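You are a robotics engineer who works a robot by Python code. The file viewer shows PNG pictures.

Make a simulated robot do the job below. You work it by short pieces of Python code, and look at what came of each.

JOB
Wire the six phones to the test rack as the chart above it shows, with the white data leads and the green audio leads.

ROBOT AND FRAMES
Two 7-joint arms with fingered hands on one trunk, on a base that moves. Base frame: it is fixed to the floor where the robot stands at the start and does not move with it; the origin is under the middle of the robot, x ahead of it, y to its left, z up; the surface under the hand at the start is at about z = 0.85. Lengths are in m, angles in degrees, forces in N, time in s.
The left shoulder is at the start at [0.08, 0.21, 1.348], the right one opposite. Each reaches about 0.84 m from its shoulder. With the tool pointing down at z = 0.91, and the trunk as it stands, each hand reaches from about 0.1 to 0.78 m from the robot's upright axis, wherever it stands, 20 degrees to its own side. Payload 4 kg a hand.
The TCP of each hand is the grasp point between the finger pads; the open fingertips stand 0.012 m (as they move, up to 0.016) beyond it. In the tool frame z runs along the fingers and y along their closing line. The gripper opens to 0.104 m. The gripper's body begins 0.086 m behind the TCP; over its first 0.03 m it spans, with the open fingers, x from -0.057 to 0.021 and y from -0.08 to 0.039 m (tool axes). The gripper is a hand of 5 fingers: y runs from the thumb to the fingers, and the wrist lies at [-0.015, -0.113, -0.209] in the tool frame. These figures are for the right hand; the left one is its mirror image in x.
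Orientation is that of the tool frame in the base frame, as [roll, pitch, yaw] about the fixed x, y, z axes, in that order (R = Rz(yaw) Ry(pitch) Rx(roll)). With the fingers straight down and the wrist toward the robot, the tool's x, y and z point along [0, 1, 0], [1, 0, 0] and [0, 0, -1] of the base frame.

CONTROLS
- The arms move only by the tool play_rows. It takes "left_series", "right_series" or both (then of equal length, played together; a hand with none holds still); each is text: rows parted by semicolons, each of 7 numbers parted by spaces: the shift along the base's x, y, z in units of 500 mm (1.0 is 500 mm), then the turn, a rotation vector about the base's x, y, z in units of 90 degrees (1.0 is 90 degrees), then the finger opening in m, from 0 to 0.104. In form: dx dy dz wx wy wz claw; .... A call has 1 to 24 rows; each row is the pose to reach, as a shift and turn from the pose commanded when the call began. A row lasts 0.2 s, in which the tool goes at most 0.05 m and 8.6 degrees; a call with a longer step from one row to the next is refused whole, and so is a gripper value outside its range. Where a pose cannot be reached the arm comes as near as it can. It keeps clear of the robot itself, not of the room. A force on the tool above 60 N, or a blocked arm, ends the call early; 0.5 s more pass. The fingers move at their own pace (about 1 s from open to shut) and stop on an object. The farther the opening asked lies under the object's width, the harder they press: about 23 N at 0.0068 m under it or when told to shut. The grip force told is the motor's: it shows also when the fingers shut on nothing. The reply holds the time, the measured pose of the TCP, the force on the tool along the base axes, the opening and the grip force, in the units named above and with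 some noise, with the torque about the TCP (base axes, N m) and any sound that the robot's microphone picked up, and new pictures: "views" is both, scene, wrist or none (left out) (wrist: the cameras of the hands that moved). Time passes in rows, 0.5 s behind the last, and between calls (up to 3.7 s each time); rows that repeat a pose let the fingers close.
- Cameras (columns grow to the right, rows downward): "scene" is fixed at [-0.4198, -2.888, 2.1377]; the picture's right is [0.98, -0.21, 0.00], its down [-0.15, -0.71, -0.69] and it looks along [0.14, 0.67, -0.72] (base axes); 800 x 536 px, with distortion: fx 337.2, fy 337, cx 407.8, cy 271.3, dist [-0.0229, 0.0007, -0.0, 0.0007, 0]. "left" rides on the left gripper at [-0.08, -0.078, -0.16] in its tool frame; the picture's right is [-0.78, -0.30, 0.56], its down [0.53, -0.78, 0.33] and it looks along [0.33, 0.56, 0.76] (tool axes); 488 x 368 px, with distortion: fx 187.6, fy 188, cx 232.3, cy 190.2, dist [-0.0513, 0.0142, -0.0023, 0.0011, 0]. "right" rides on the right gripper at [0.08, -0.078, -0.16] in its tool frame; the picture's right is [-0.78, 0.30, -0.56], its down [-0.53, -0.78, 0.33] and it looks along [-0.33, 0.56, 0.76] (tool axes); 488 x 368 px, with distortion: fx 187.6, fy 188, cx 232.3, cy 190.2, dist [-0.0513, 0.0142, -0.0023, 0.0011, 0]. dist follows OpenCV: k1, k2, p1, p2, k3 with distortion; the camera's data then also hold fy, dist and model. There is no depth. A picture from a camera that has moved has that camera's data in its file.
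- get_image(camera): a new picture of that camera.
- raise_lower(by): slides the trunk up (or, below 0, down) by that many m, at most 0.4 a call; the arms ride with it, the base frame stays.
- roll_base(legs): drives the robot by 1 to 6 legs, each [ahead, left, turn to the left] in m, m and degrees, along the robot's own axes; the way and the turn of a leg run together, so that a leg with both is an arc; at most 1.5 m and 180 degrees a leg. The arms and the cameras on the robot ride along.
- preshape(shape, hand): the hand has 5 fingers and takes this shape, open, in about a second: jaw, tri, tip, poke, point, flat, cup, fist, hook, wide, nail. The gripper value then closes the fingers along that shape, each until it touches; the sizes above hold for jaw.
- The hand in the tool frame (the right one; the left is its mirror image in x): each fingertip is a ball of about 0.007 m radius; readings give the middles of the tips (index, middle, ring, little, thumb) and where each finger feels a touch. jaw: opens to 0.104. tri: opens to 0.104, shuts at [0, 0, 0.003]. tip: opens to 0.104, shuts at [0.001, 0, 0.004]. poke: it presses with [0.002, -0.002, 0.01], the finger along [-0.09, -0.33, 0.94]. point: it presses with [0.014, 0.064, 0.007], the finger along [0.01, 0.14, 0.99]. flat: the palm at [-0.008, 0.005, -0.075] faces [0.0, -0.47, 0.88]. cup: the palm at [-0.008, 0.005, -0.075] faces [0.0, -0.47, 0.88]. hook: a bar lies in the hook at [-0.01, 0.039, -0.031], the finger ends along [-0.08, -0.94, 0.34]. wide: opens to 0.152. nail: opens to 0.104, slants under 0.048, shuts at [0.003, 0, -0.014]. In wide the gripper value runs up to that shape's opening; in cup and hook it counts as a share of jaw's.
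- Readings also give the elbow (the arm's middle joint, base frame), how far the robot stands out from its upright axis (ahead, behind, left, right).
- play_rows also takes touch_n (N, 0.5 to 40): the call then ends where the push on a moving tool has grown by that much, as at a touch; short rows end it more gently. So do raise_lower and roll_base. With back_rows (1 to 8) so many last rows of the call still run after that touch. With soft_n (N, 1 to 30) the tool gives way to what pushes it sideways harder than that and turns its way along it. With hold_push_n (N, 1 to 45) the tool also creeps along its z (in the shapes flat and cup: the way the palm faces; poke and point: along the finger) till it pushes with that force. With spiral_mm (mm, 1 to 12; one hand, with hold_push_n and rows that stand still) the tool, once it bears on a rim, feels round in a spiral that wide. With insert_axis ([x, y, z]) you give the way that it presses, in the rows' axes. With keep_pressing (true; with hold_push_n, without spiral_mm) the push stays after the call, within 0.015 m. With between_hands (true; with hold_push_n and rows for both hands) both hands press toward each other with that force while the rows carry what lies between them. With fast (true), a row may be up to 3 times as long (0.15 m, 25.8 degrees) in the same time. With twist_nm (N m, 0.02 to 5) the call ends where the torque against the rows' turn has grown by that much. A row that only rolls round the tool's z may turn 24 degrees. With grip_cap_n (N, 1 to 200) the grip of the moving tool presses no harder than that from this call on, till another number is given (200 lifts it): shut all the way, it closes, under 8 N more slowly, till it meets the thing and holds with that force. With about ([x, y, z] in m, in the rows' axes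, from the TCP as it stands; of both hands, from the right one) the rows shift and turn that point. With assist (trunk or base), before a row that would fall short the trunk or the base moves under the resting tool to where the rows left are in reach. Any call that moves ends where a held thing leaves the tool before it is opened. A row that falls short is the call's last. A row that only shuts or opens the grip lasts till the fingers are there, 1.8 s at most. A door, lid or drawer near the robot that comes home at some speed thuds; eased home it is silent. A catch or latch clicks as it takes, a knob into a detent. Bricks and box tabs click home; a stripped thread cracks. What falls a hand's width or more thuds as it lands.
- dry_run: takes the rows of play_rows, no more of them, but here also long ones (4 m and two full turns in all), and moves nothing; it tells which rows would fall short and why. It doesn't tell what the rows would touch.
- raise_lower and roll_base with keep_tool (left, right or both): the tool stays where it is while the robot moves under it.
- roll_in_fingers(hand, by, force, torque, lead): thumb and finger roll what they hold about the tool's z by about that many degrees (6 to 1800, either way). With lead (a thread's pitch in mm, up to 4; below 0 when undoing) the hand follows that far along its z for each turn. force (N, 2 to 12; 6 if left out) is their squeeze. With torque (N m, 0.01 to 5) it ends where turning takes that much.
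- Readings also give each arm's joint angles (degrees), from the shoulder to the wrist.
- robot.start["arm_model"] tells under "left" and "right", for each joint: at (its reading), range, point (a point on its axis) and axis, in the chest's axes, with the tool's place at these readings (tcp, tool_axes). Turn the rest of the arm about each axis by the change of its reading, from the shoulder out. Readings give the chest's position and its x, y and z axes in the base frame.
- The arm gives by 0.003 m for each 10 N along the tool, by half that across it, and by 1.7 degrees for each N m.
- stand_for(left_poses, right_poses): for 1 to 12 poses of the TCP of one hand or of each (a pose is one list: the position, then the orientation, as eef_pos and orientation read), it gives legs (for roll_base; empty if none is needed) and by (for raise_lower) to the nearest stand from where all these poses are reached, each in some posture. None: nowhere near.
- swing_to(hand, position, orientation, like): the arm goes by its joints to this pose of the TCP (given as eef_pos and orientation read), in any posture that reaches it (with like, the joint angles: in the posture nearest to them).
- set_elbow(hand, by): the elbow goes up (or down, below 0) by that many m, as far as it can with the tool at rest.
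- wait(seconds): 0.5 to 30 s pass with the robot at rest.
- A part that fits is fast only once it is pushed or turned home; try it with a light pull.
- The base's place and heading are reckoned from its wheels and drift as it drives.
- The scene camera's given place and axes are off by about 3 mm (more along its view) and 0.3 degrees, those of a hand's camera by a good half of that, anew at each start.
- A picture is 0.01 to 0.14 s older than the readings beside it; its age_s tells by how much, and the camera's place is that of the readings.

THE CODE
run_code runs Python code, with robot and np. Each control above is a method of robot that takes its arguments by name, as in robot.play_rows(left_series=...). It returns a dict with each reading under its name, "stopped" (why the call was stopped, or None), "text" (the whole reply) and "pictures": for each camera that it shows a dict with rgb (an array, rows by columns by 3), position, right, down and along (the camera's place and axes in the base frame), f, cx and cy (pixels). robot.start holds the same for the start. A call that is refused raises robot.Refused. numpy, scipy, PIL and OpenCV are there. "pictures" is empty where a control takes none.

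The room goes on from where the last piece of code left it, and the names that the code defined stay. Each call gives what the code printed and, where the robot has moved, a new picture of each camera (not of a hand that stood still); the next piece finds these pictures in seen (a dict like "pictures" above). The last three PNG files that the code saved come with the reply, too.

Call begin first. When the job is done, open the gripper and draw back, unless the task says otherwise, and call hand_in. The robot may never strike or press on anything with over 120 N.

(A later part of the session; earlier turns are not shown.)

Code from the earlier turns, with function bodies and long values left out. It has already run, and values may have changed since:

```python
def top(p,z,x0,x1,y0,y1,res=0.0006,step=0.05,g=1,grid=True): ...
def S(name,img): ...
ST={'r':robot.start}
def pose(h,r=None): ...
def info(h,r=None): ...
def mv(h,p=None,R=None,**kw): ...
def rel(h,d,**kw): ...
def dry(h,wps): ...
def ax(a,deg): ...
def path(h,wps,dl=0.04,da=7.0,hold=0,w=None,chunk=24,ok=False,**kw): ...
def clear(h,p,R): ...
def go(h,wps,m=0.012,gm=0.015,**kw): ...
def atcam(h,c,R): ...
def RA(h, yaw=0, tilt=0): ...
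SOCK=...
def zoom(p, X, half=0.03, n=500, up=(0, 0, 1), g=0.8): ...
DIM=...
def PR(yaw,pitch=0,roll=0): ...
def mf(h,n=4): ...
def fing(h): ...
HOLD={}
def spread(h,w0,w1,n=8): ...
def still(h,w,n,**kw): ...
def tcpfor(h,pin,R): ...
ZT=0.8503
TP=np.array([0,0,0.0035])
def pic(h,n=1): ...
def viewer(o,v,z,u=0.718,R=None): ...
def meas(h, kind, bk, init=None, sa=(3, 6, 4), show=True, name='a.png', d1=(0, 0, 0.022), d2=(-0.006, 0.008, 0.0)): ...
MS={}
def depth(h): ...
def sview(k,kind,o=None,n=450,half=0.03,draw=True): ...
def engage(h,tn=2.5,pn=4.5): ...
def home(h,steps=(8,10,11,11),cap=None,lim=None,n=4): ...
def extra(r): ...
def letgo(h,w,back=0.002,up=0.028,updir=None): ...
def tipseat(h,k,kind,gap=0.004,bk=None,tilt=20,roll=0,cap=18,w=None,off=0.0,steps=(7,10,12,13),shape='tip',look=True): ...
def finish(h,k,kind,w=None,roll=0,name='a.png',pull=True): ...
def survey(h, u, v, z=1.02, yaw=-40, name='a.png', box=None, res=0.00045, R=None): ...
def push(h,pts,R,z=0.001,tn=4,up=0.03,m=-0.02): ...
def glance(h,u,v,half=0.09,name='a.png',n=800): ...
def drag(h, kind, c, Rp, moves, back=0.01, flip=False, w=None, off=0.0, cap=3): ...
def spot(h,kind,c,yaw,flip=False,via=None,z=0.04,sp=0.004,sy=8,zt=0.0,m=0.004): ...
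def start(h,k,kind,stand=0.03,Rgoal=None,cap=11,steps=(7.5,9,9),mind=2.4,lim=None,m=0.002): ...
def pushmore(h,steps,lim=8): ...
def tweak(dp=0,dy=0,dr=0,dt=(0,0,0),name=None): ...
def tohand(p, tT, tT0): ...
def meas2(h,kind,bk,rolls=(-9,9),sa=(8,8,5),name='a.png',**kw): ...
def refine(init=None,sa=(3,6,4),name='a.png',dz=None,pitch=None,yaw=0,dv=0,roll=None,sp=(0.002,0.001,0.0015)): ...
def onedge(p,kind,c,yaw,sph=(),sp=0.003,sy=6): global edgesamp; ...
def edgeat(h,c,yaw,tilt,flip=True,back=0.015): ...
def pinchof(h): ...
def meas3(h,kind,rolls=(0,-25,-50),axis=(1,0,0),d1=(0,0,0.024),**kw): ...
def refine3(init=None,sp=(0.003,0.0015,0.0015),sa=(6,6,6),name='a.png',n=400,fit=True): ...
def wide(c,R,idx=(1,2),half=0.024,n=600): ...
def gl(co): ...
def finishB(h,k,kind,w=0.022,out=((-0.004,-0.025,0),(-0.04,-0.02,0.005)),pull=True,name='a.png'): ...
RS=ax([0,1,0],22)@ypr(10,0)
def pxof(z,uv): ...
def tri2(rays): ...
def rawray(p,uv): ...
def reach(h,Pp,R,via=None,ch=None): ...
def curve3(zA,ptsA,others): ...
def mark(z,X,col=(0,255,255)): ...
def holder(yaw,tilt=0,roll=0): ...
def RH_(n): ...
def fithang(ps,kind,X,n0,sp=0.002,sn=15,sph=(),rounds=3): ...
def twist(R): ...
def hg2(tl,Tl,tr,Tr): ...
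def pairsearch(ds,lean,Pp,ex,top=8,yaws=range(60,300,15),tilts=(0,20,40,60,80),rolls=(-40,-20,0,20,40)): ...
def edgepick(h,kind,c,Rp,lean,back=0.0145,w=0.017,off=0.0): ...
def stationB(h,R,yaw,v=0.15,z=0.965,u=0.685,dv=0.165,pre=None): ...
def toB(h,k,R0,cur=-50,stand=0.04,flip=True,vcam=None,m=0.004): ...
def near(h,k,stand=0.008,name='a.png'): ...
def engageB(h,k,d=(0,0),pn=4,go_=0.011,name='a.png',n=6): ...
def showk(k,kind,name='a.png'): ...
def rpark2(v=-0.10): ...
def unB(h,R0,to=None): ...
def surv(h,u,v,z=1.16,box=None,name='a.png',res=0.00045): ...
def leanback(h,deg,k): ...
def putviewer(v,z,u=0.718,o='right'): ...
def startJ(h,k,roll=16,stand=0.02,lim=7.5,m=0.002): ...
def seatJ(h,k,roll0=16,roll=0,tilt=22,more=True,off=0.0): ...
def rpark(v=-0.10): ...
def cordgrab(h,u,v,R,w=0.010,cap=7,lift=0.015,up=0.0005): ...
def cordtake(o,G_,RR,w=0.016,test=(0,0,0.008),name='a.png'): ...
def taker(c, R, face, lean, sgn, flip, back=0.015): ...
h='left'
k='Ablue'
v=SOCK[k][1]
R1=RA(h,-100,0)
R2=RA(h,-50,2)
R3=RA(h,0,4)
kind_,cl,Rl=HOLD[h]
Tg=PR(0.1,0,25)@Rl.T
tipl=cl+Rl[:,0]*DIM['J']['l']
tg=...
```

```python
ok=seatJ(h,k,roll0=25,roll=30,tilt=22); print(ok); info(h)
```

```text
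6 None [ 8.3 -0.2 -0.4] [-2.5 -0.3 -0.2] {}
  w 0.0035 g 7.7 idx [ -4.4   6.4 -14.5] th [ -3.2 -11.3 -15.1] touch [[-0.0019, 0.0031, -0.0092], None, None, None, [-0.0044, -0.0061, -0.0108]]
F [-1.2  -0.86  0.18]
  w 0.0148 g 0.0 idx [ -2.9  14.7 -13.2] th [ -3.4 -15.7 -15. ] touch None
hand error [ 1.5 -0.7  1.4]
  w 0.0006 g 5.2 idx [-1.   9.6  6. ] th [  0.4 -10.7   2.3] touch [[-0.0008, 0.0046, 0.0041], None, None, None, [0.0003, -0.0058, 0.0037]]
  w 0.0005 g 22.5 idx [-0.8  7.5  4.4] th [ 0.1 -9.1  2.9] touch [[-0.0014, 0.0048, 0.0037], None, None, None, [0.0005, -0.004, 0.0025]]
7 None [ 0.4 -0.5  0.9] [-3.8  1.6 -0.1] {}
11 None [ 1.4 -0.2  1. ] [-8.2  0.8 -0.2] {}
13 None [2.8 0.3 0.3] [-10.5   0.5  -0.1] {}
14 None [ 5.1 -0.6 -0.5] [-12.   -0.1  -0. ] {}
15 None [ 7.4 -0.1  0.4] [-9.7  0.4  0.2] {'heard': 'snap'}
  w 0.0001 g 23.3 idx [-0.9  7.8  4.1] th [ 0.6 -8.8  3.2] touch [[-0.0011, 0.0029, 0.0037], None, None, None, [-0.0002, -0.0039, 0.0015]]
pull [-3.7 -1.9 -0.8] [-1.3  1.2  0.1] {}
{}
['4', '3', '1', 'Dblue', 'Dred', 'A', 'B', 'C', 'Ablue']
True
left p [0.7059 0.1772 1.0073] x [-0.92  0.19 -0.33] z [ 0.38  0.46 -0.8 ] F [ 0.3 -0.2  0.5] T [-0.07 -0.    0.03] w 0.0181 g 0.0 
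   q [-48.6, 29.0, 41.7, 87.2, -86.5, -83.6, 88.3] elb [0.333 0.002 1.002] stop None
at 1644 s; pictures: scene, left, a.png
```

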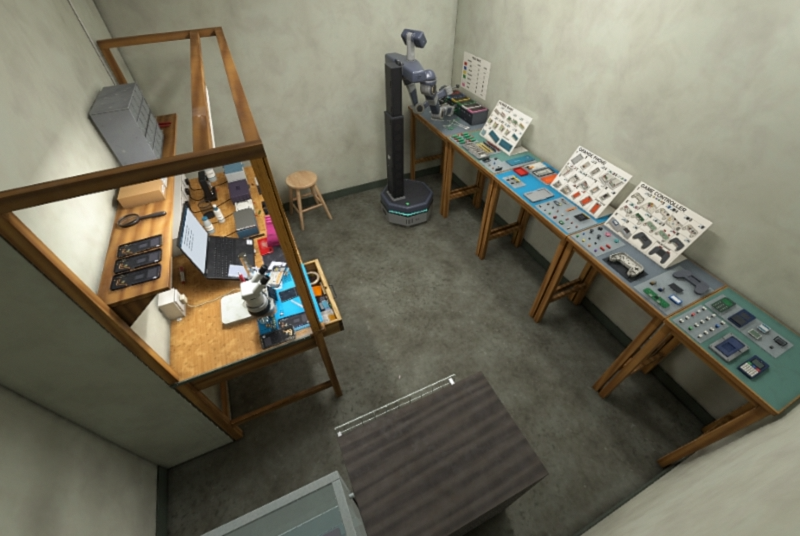

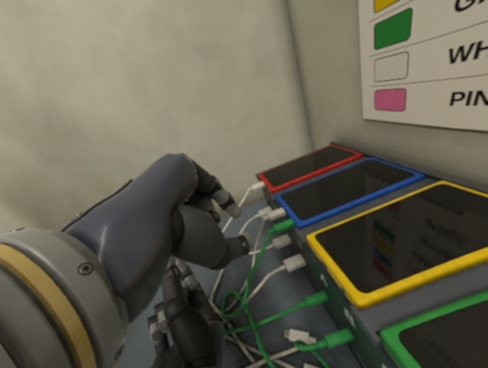

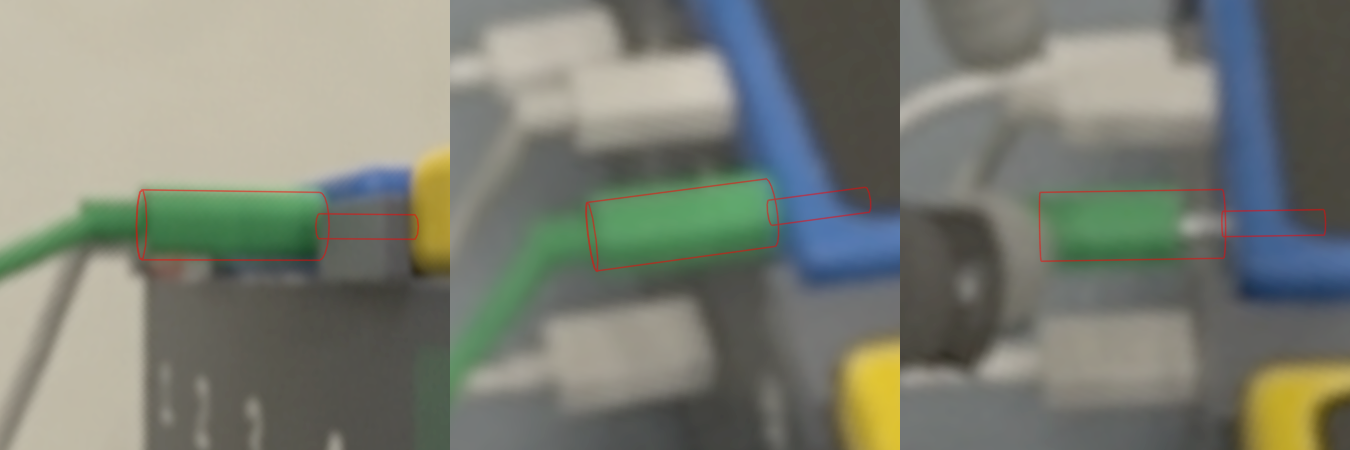

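```python
rpark(-0.10)
R1=RA('left',-40,5)
go('left',[([0.64,0.18,1.04],R1)],chunk=6,m=0.004,gm=0.008)
print(RS)
a=surv('left',0.62,0.12,box=(0.44,0.78,-0.12,0.40)); info('left')
```

```text
[[-0.161   0.9131 -0.3746]
 [ 0.9848  0.1736  0.    ]
 [ 0.065  -0.3689 -0.9272]]
left p [0.619  0.2122 0.9899] x [-0.16  0.98  0.07] z [-0.37  0.   -0.93] F [-0.2  0.1 -0.6] T [-0.   -0.02  0.02] w 0.0181 g 0.1 
   q [-19.7, 42.4, 49.3, 101.9, -32.4, -110.6, -33.8] elb [0.431 0.031 1.042] stop None
at 1652 s; pictures: scene, right, left, a.png
```

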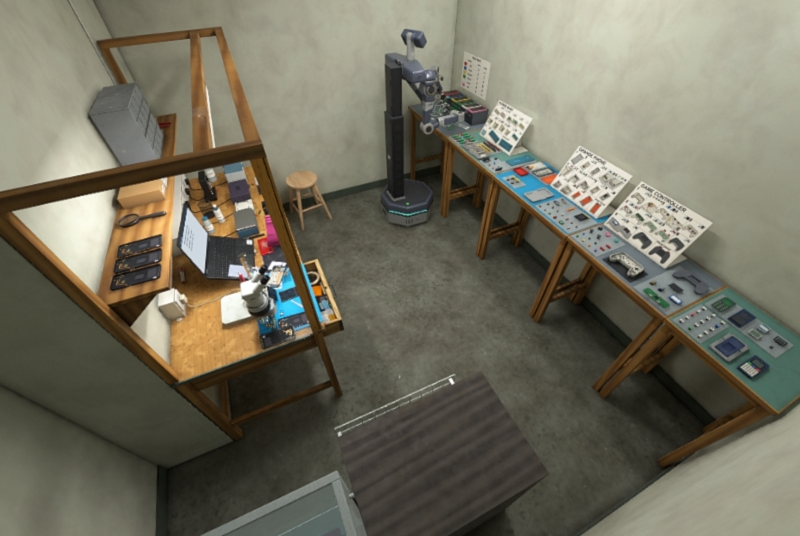

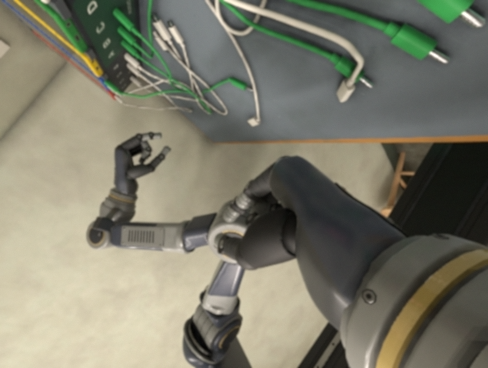

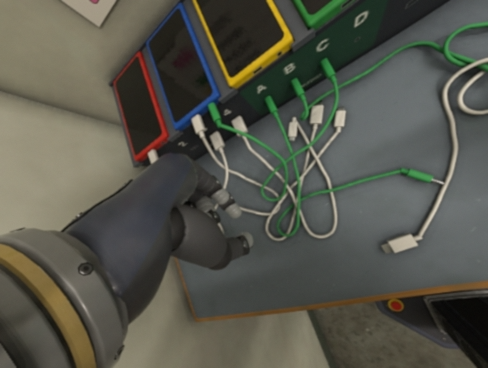

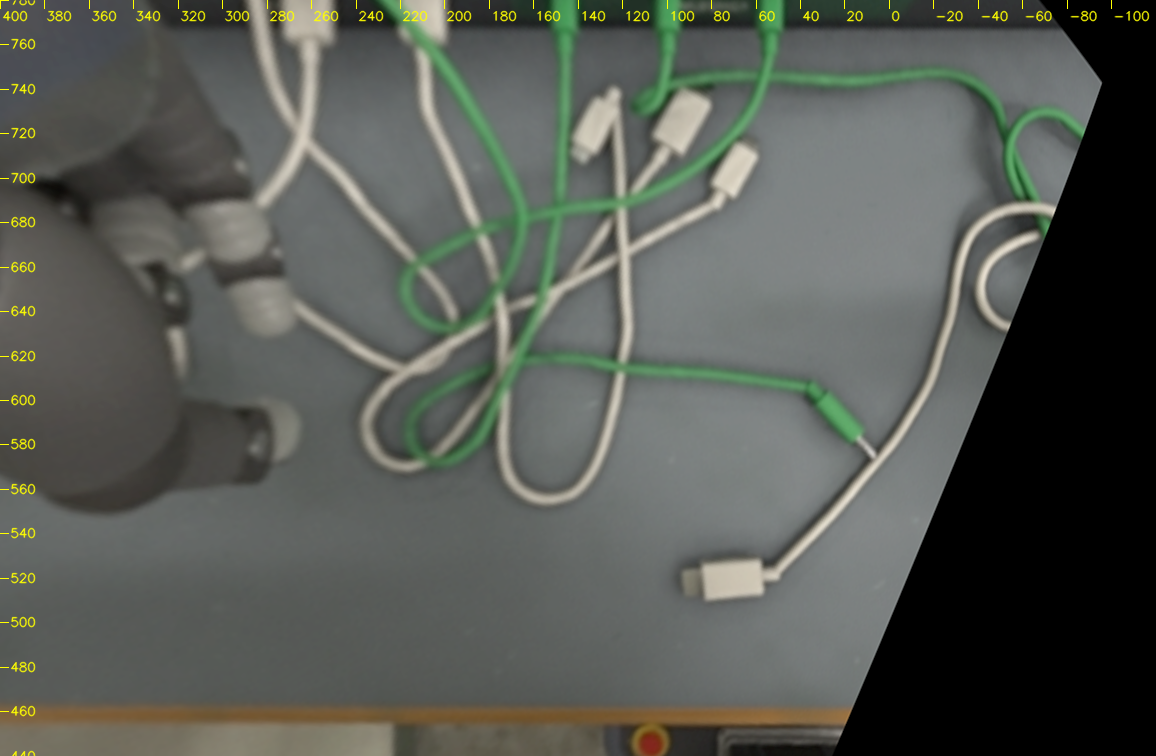

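```python
def campose(h,c,R): 
    p,_=atcam(h,c,R); return p
R1=RA('left',-60,-15)
p1,_=atcam('left',[0.63,0.14,1.09],R1); print(p1,clear('left',p1,R1))
go('left',[(p1,R1)],chunk=6,m=0.004,gm=0.008,hold=2); a1=pic('left',3); info('left')
X=np.array([0.64,0.16,ZT+0.008])
z1=zoom(a1,X,0.11,800,up=(1,0,0)); b1=pic('right',3); z2=zoom(b1,X,0.11,800)
S('a.png',np.hstack([z1['rgb'],z2['rgb']]))
```

```text
[0.638  0.279  0.9578] (np.float64(0.085), np.int64(2), 'rack')
left p [0.637  0.2775 0.9588] x [-0.48  0.84  0.25] z [-0.12  0.22 -0.97] F [-0.9 -0.  -0.6] T [-0.01  0.02  0.01] w 0.0181 g 0.0 
   q [-27.0, 26.5, 52.8, 106.4, -32.5, -82.2, -12.1] elb [0.357 0.037 0.998] stop None
at 1654 s; pictures: scene, left, a.png
```

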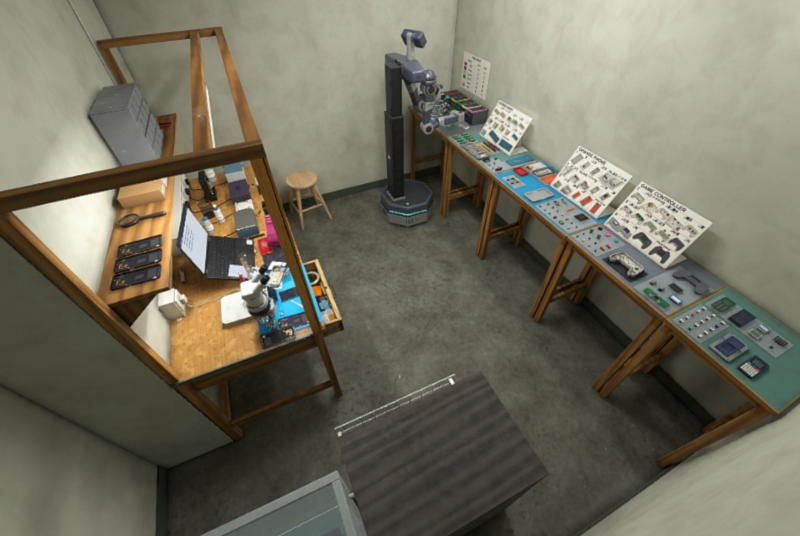

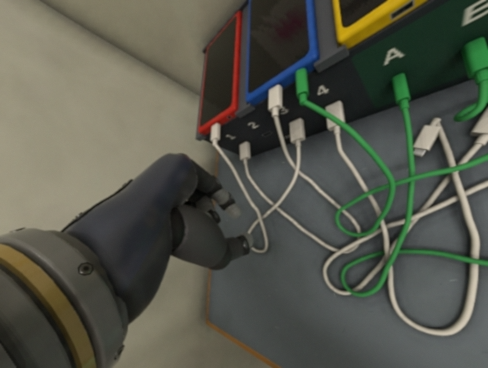

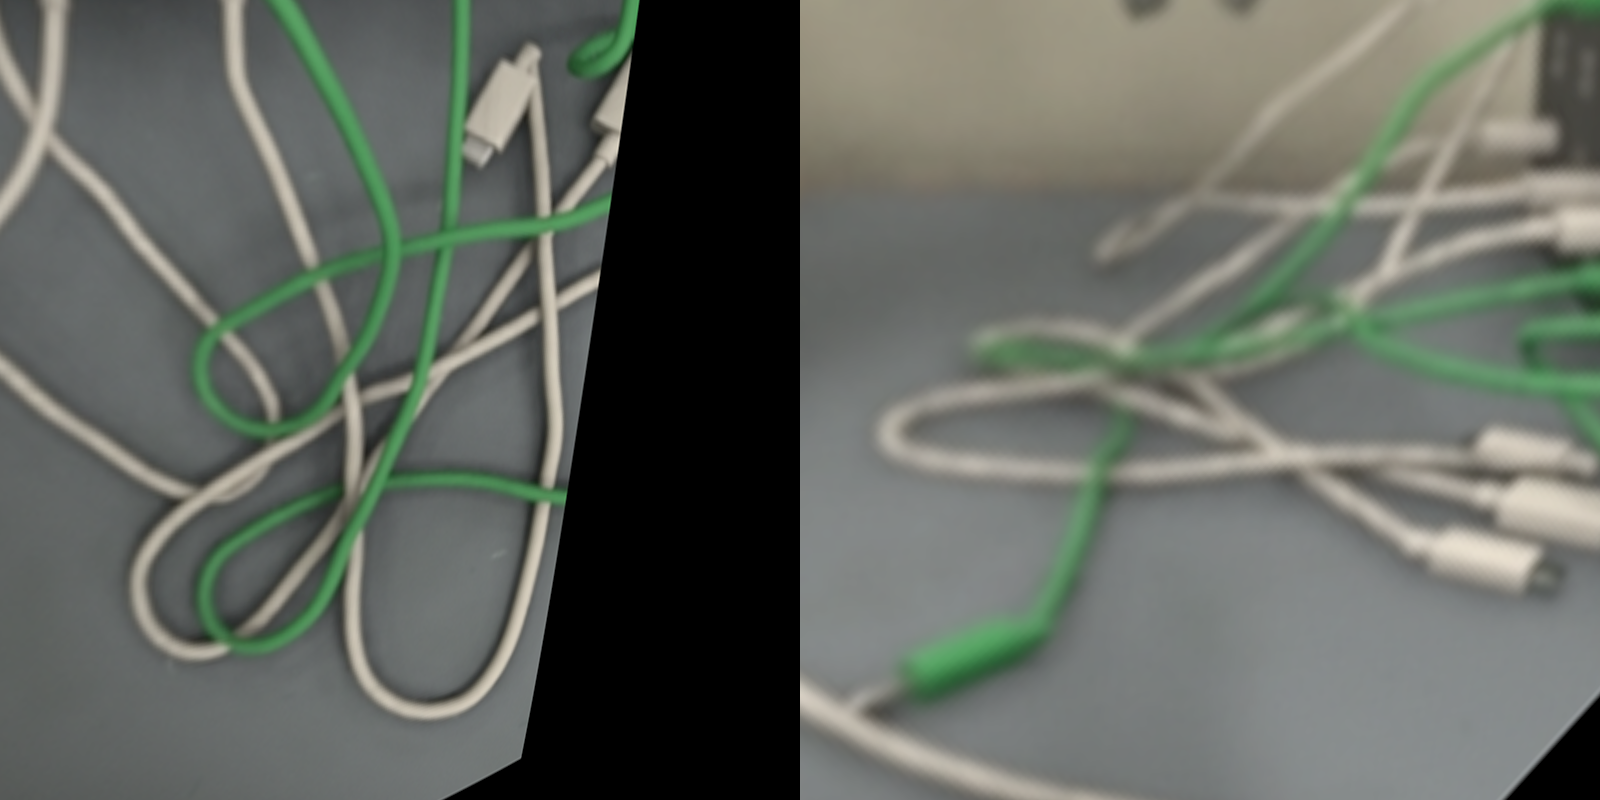

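```python
C4=curve3(z1,[(541,170),(546,260),(549,315),(553,370),(556,420),(548,490)],[(z2,[(150,462),(300,472),(400,467),(490,457),(600,455),(690,455)])]); print((C4*[1000,1000,1000,1]-[0,0,ZT*1000,0]).round(1))
C5=curve3(z1,[(300,430),(250,464),(205,495),(165,530),(140,570),(145,625)],[(z2,[(340,350),(300,332),(260,324),(215,326),(185,336),(175,350)])]); print((C5*[1000,1000,1000,1]-[0,0,ZT*1000,0]).round(1))
for yaw,tilt in ((0,10),(-20,10),(-30,15)):
    R=RA('left',yaw,tilt); G_=np.array([0.66,0.119,ZT+0.008]); print(yaw,tilt,reach('left',G_,R),clear('left',G_+[0,0,0.01]-R@TP,R),hg2(G_-R@TP,R,*pose('right'))[0])
```

```text
[[703.3 121.    7.2   0.5]
 [678.2 119.9   7.5   0.8]
 [663.  119.3   7.6   0.8]
 [648.1 118.2   6.4   0.5]
 [634.5 117.4   5.5   0.7]
 [615.3 119.6   3.6   0.3]]
[[631.7 186.6  14.   30.7]
 [622.4 201.7   8.7   0.1]
 [613.7 214.5   8.5   0.2]
 [603.9 226.1   7.8   0.2]
 [592.5 233.5   6.8   0.3]
 [576.9 232.5   5.    0.3]]
0 10 (array([-56.,  28.,  59.,  83., -61., -87.,  89.]), 28, 28, array([ 0.315, -0.015,  1.003])) (np.float64(0.01), np.int64(0), 'table') 0.06567007245653778
-20 10 (array([-60.,  19.,  58.,  93., -48., -80.,  73.]), 35, 35, array([0.283, 0.024, 0.984])) (np.float64(0.01), np.int64(0), 'table') 0.06971080827285064
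-30 15 (array([-63.,   9.,  59.,  99., -35., -74.,  69.]), 41, 35, array([0.255, 0.068, 0.974])) (np.float64(0.01), np.int64(0), 'table') 0.08622177169649148
at 1654 s; pictures: none, as the robot has not moved
```

```python
h='left'; R=RA(h,3,8); G_=np.array([0.647,0.118,ZT+0.07])
go(h,[([0.62,0.16,0.98],RA(h,-25,5)),(G_-R@TP,R)],chunk=8,hold=2,w=0.009,m=0.004,gm=0.008)
d=cordgrab(h,0.647,0.118,R,w=0.009,lift=0.010)
a=pic('left',2); b=pic('right',2); Pp=pinchof(h)
S('a.png',np.hstack([zoom(a,Pp,0.07,600,up=(1,0,0))['rgb'],zoom(b,Pp,0.07,600)['rgb']]))
```

```text
STOPPED stopped in row 14 (left hand): the force on the tool changed by as much as was asked; the commanded pose now lies on the row's line, as far along as the tool got
[ 0.1 -0.2 -1. ]
  w 0.0089 g 0.1 idx [-0.7 10.6  3.7] th [ -0.2 -12.9   3.3] touch [None, None, None, None, [0.006, -0.014, 0.0109]]
  w 0.0 g 3.2 idx [-2.4  5.7  4.2] th [-0.5 -8.1  4.6] touch [None, None, None, None, [0.006, -0.0105, 0.0113]]
  w 0.0 g 6.2 idx [-2.5  1.2  2.7] th [ 0.9 -5.3  3.8] touch None
tips apart 7.4
at 1667 s; pictures: scene, left, a.png
```

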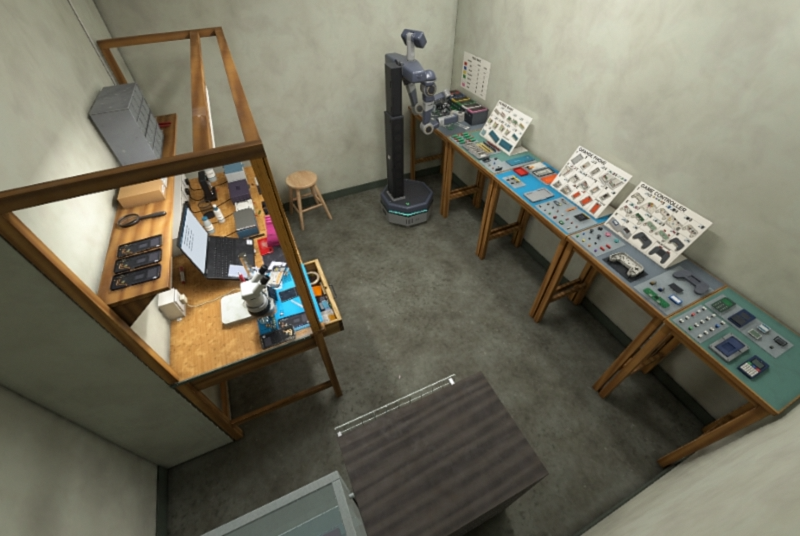

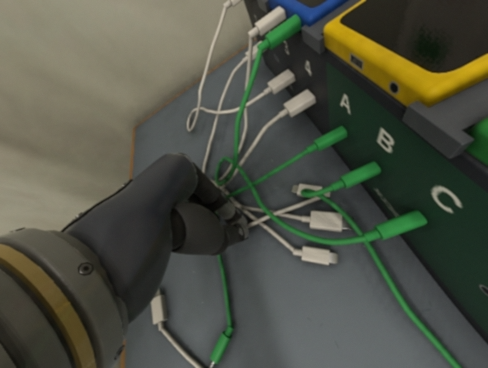

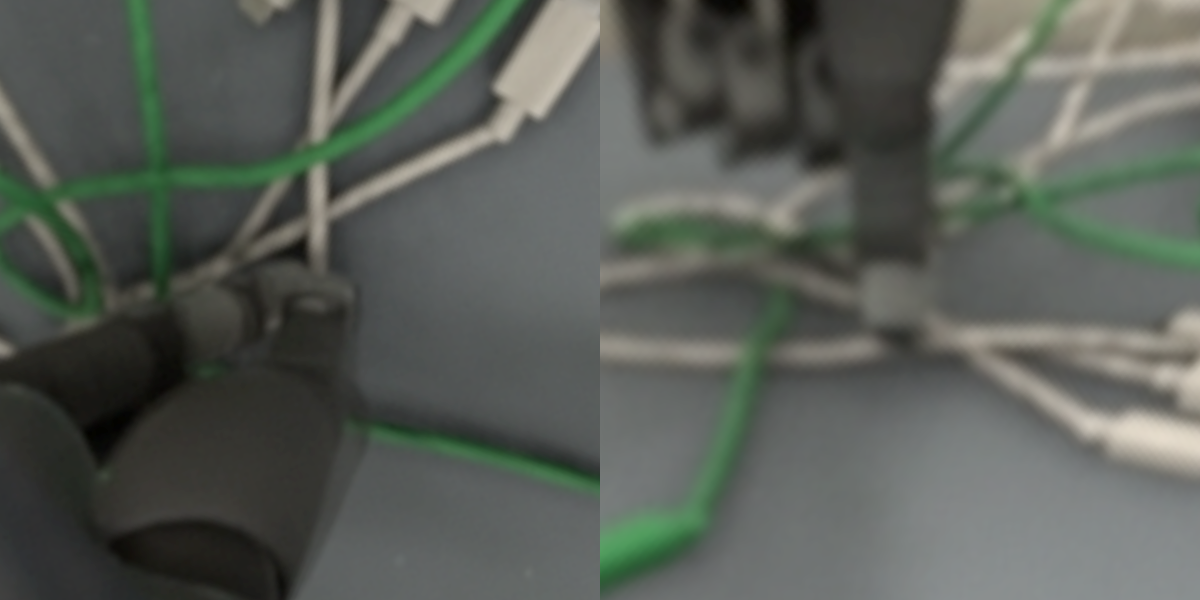

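```python
def cordgrab(h,u,v,R,w=0.010,cap=7,lift=0.015,up=0.0008):
    G_=np.array([u,v,ZT+0.0085]); t_=G_-R@TP
    mv(h,t_+[0,0,0.014],R,dl=0.012,hold=2,w=w); e=t_+[0,0,0.014]-pose(h)[0]
    r=mv(h,t_+[e[0]*0.5,e[1]*0.5,-0.004],R,dl=0.001,touch_n=1.5,ok=True); print(((pose(h)[0]-t_)*1000).round(1),mf(h,3)); fing(h)
    if up: rel(h,[0,0,up],hold=1); print(mf(h,3))
    still(h,0.0,3,grip_cap_n=cap); fing(h); still(h,0.0,3,grip_cap_n=cap); fing(h)
    r=rel(h,[0,0,lift],dl=0.003,hold=2,ok=True); fing(h)
    f=np.array(ST['r'][h+'_fingertips']); d=np.linalg.norm(f[0]-f[4]); print('tips apart',round(d*1000,1)); return d
still(h,0.009,3)
R=ax([1,0,0],-2)@RA(h,3,2)
d=cordgrab(h,0.649,0.1185,R,w=0.009,lift=0.010)
a=pic('left',2); b=pic('right',2); Pp=pinchof(h)
S('a.png',np.hstack([zoom(a,Pp,0.07,600,up=(1,0,0))['rgb'],zoom(b,Pp,0.07,600)['rgb']]))
```

```text
STOPPED stopped in row 16 (left hand): the force on the tool changed by as much as was asked; the commanded pose now lies on the row's line, as far along as the tool got
[-0.3  0.1  0.6] [0.27 0.32 0.76]
  w 0.0093 g 0.1 idx [-0.6 11.4  3.5] th [  0.2 -12.4   2.7] touch [[-0.0038, 0.014, 0.0131], None, None, None, None]
[ 0.13 -0.13  0.08]
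  w 0.0 g 7.0 idx [-1.1  4.7  4.2] th [-0.1 -7.9  4.6] touch None
  w 0.0 g 6.4 idx [-1.1  4.2  4.2] th [-0.1 -7.9  4.6] touch None
  w 0.0 g 6.8 idx [-1.1  4.2  4.2] th [-0.1 -7.9  4.6] touch None
tips apart 12.1
at 1681 s; pictures: scene, left, a.png
```

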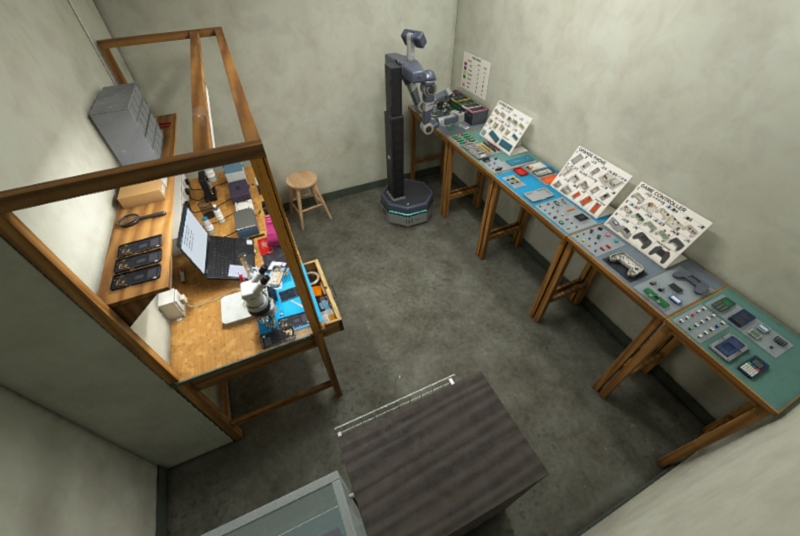

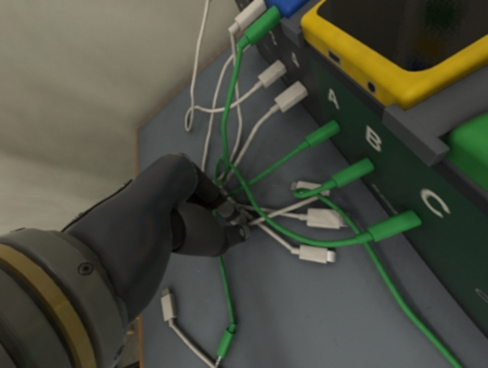

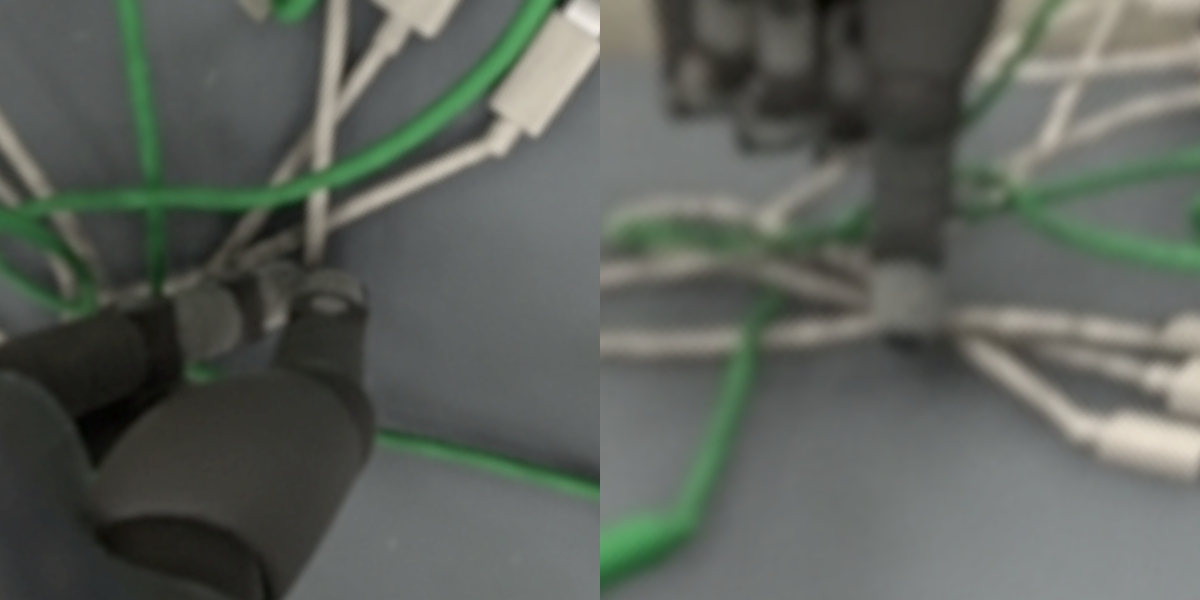

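```python
rpark(-0.17)
def pw(h,pts,**kw):
    return go(h,[(np.array([p[0],p[1],ZT+p[2]])-R_@TP,R_) for p,R_ in pts],**kw)
pw(h,[((0.634,0.112,0.030),RA(h,5,2)),((0.626,0.075,0.050),RA(h,15,2)),((0.622,0.035,0.065),RA(h,22,4))],dl=0.005,chunk=8,hold=2,m=0.003,gm=0.008); fing(h); info(h)
a=pic('left',2); b=pic('right',2); X=np.array([0.64,0.09,ZT+0.02])
S('a.png',np.hstack([zoom(a,X,0.12,700,up=(1,0,0))['rgb'],zoom(b,X,0.12,700)['rgb']]))
```

```text
w 0.0 g 6.7 idx [-1.1  4.2  4.2] th [-0.1 -7.9  4.6] touch None
left p [0.6233 0.0348 0.9184] x [-0.92 -0.38 -0.08] z [ 0.07  0.02 -1.  ] F [0.2 0.2 0.1] T [0.03 0.01 0.  ] w 0.0 g 6.7 
   q [-63.7, 50.9, 68.8, 76.8, -83.7, -104.4, 104.4] elb [ 0.337 -0.108  1.077] stop None
at 1688 s; pictures: scene, right, left, a.png
```

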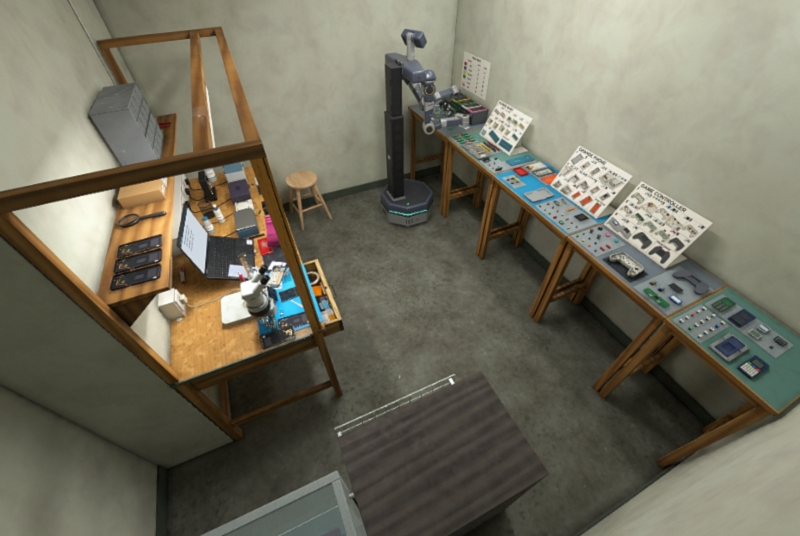

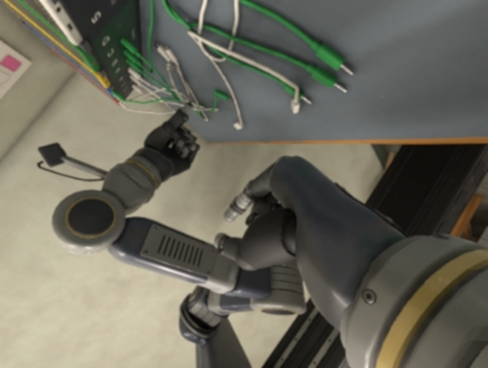

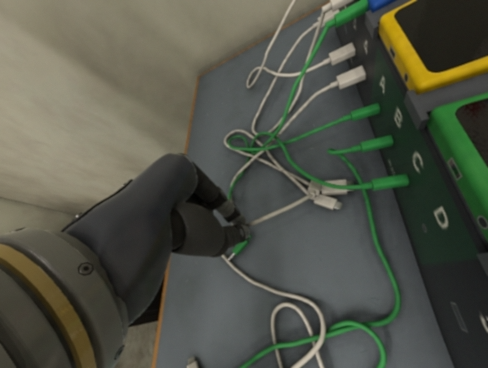

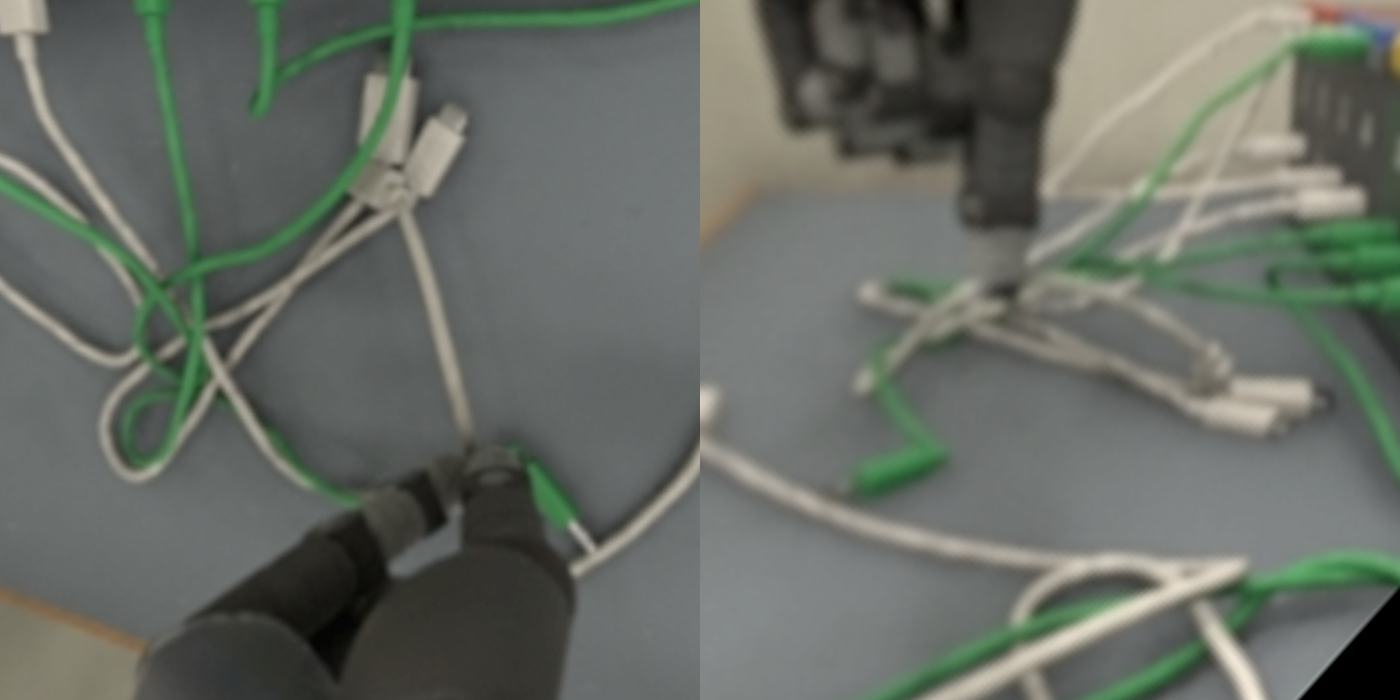

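```python
pw(h,[((0.605,0.025,0.09),RA(h,10,4)),((0.60,0.025,0.125),RA(h,-10,8)),((0.615,0.04,0.13),RA(h,-30,8))],dl=0.006,chunk=8,hold=3,m=0.003,gm=0.008); fing(h); info(h)
a=pic('left',2); b=pic('right',2); X=np.array([0.64,0.06,ZT+0.04])
zl=zoom(a,X,0.12,700,up=(1,0,0)); zr=zoom(b,X,0.12,700)
S('a.png',np.hstack([zl['rgb'],zr['rgb']]))
```

```text
w 0.0 g 7.1 idx [-1.1  4.2  4.2] th [-0.1 -7.9  4.6] touch None
left p [0.6128 0.0411 0.9839] x [-0.86  0.49 -0.14] z [ 0.12 -0.07 -0.99] F [-1.1  0.6 -1. ] T [-0.02 -0.03 -0.02] w 0.0 g 7.1 
   q [-82.5, 41.2, 72.3, 110.5, -68.8, -87.1, 49.6] elb [ 0.261 -0.083  1.04 ] stop None
at 1694 s; pictures: scene, left, a.png
```

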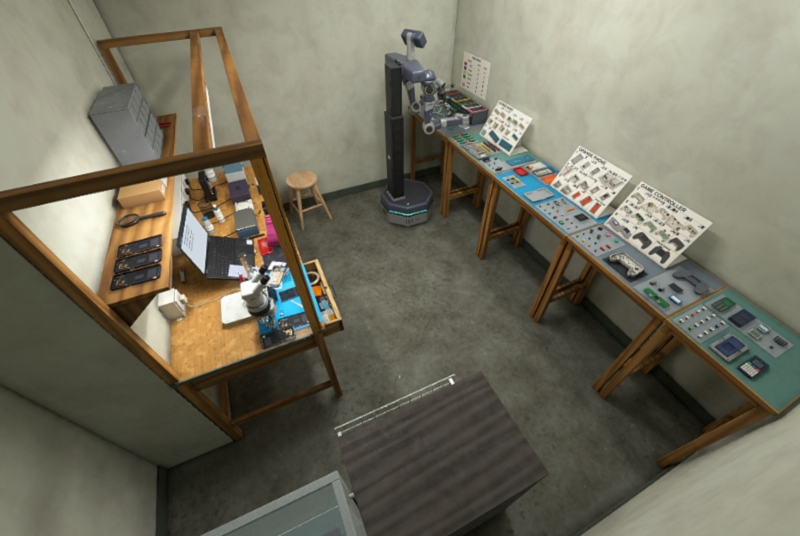

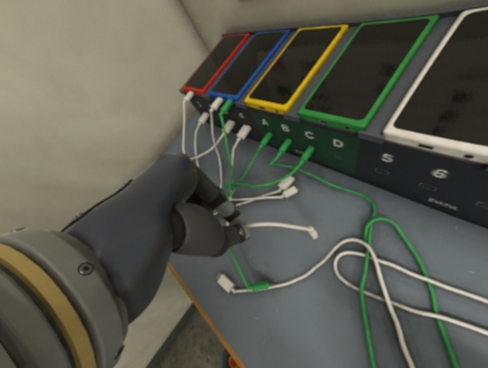

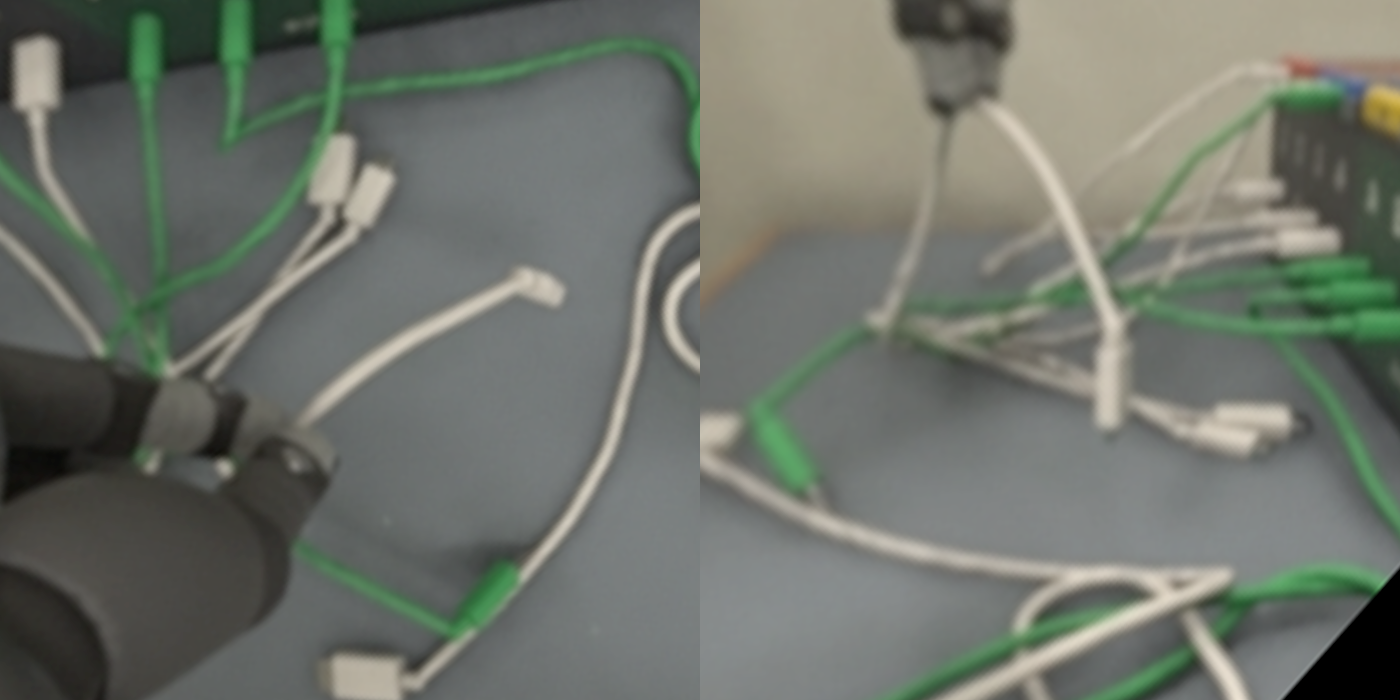

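```python
Rr=RA(h,-50,8)
pw(h,[((0.622,0.030,0.112),Rr),((0.620,0.038,0.085),Rr),((0.615,0.060,0.050),Rr),((0.612,0.085,0.020),Rr)],dl=0.006,chunk=8,hold=2,m=0.003,gm=0.008); fing(h)
spread(h,0.0,0.012,6); rel(h,[0,0,0.05],dl=0.01,hold=1)
a=surv('left',0.62,0.10,box=(0.44,0.78,-0.14,0.40)); info('left')
```

```text
w 0.0 g 7.2 idx [-1.3  4.   3.6] th [-0.1 -7.9  4.6] touch None
left p [0.618  0.1904 0.9923] x [-0.17  0.98  0.06] z [-0.38 -0.01 -0.93] F [ 0.8 -0.5  0.7] T [-0.01  0.01  0.01] w 0.0133 g 0.0 
   q [-28.9, 48.3, 59.4, 102.6, -41.1, -106.9, -37.2] elb [ 0.437 -0.014  1.063] stop None
at 1707 s; pictures: scene, left, a.png
```

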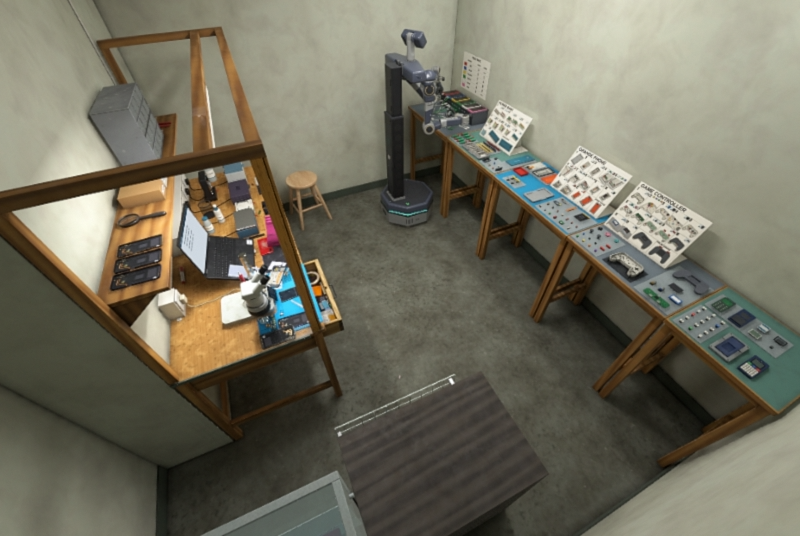

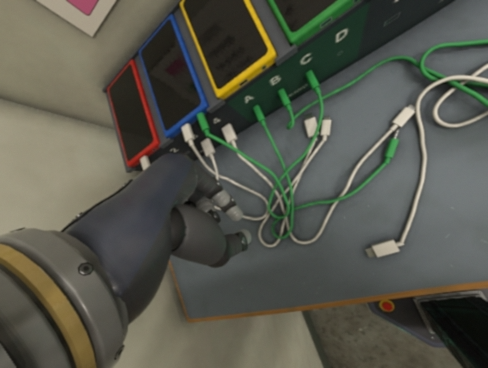

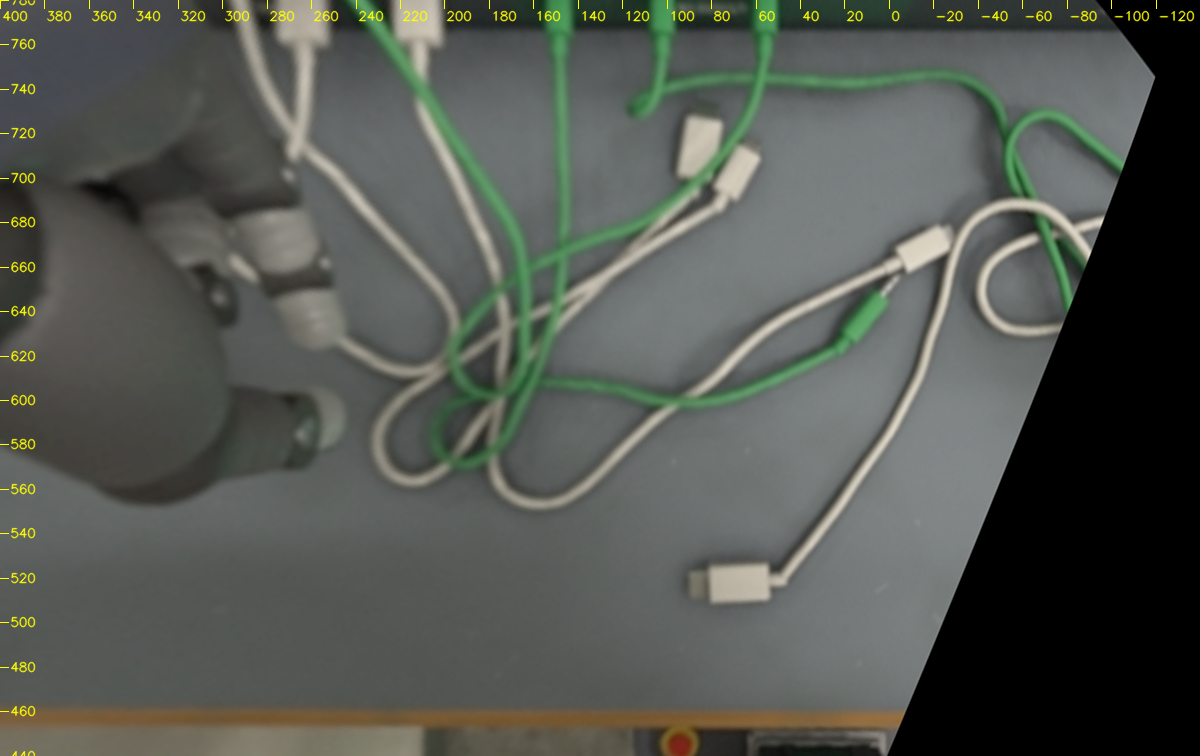

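```python
a0=MS['sv']
R=RA(h,-52,2)
pw(h,[((0.595,0.235,0.06),R)],chunk=8,hold=2,w=0.010,m=0.004)
a=pic('left',2); X=np.array([0.60,0.22,ZT+0.008]); b=pic('right',2)
z0=zoom(a0,X,0.05,500,up=(1,0,0)); z1=zoom(a,X,0.05,500,up=(1,0,0)); z2=zoom(b,X,0.05,500)
for z in (z0,z1,z2): mark(z,[X,X+[0.01,-0.012,0],X+[-0.01,0.008,0]])
S('a.png',np.hstack([z0['rgb'],z1['rgb'],z2['rgb']]))
```

```text
at 1709 s; pictures: scene, left, a.png
```

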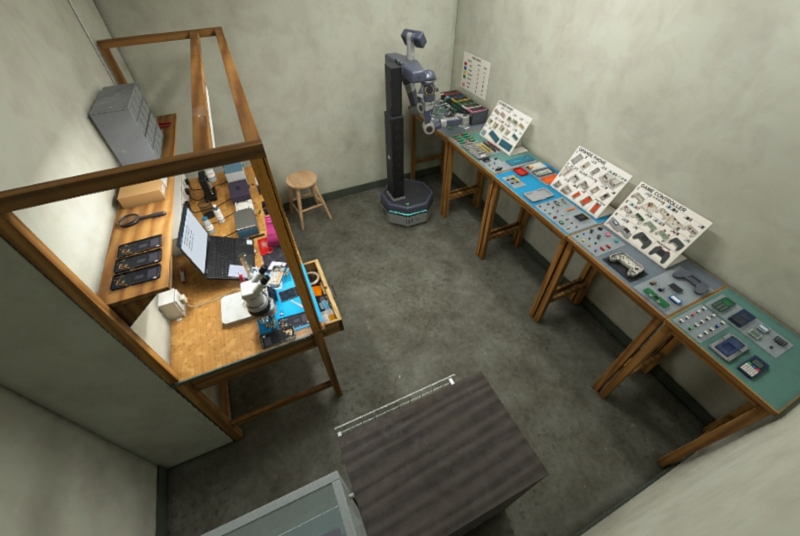

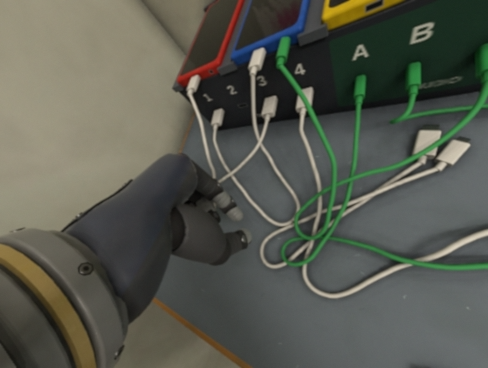

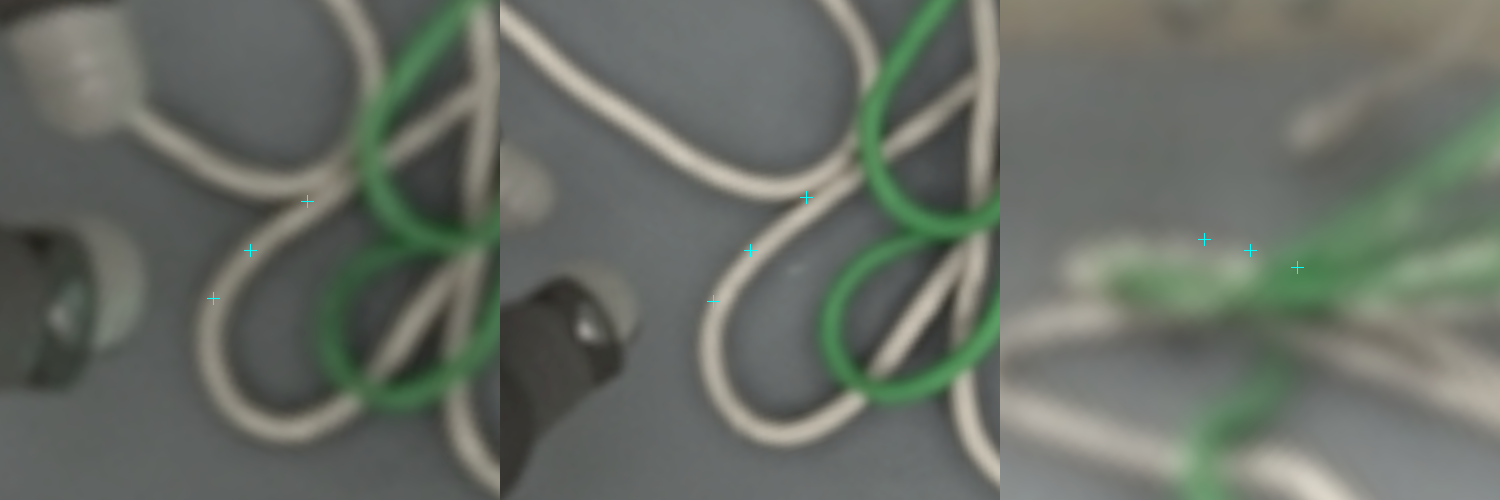

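```python
R=ax([1,0,0],0)@RA(h,5,2)
pw(h,[((0.579,0.228,0.04),R)],chunk=8,hold=1,w=0.008,m=0.004)
d=cordgrab(h,0.579,0.2278,R,w=0.008,lift=0.0005,up=0.0006)
z=pinchof(h)[2]-ZT; print(z)
t0,T0=pose(h)
r=path(h,[(t0+[-0.03,0.035,0],ax([0,0,1],12)@T0),(t0+[-0.05,0.06,0],ax([0,0,1],20)@T0)],dl=0.004,touch_n=3,ok=True,hold=1); fing(h); print(mf(h,3))
a=pic('left',2); S('a.png',top(a,ZT+0.005,0.44,0.78,0.0,0.45,0.0005,0.02,g=0.8,grid=False))
```

```text
STOPPED stopped in row 16 (left hand): the force on the tool changed by as much as was asked; the commanded pose now lies on the row's line, as far along as the tool got
[-0.8 -0.5  0.1] [-0.15 -0.14  1.1 ]
  w 0.008 g 0.0 idx [-0.7 11.4  2.9] th [  0.2 -11.7   3.4] touch [[-0.0046, 0.0123, 0.0124], None, None, None, None]
[-0.06 -0.11  0.07]
  w 0.0 g 6.9 idx [-2.2  3.4  3.6] th [-0.5 -2.9  3.8] touch None
  w 0.0 g 6.6 idx [-2.2  3.4  3.6] th [ 1.  -4.1  4.1] touch None
  w 0.0 g 6.9 idx [-1.   2.8  3.9] th [ 0.8 -3.7  4.4] touch None
tips apart 6.8
0.010202355948997988
  w 0.0 g 7.4 idx [-1.   2.8  3.9] th [ 0.8 -3.7  4.4] touch None
[ 0.11 -0.62  0.91]
at 1727 s; pictures: scene, left, a.png
```

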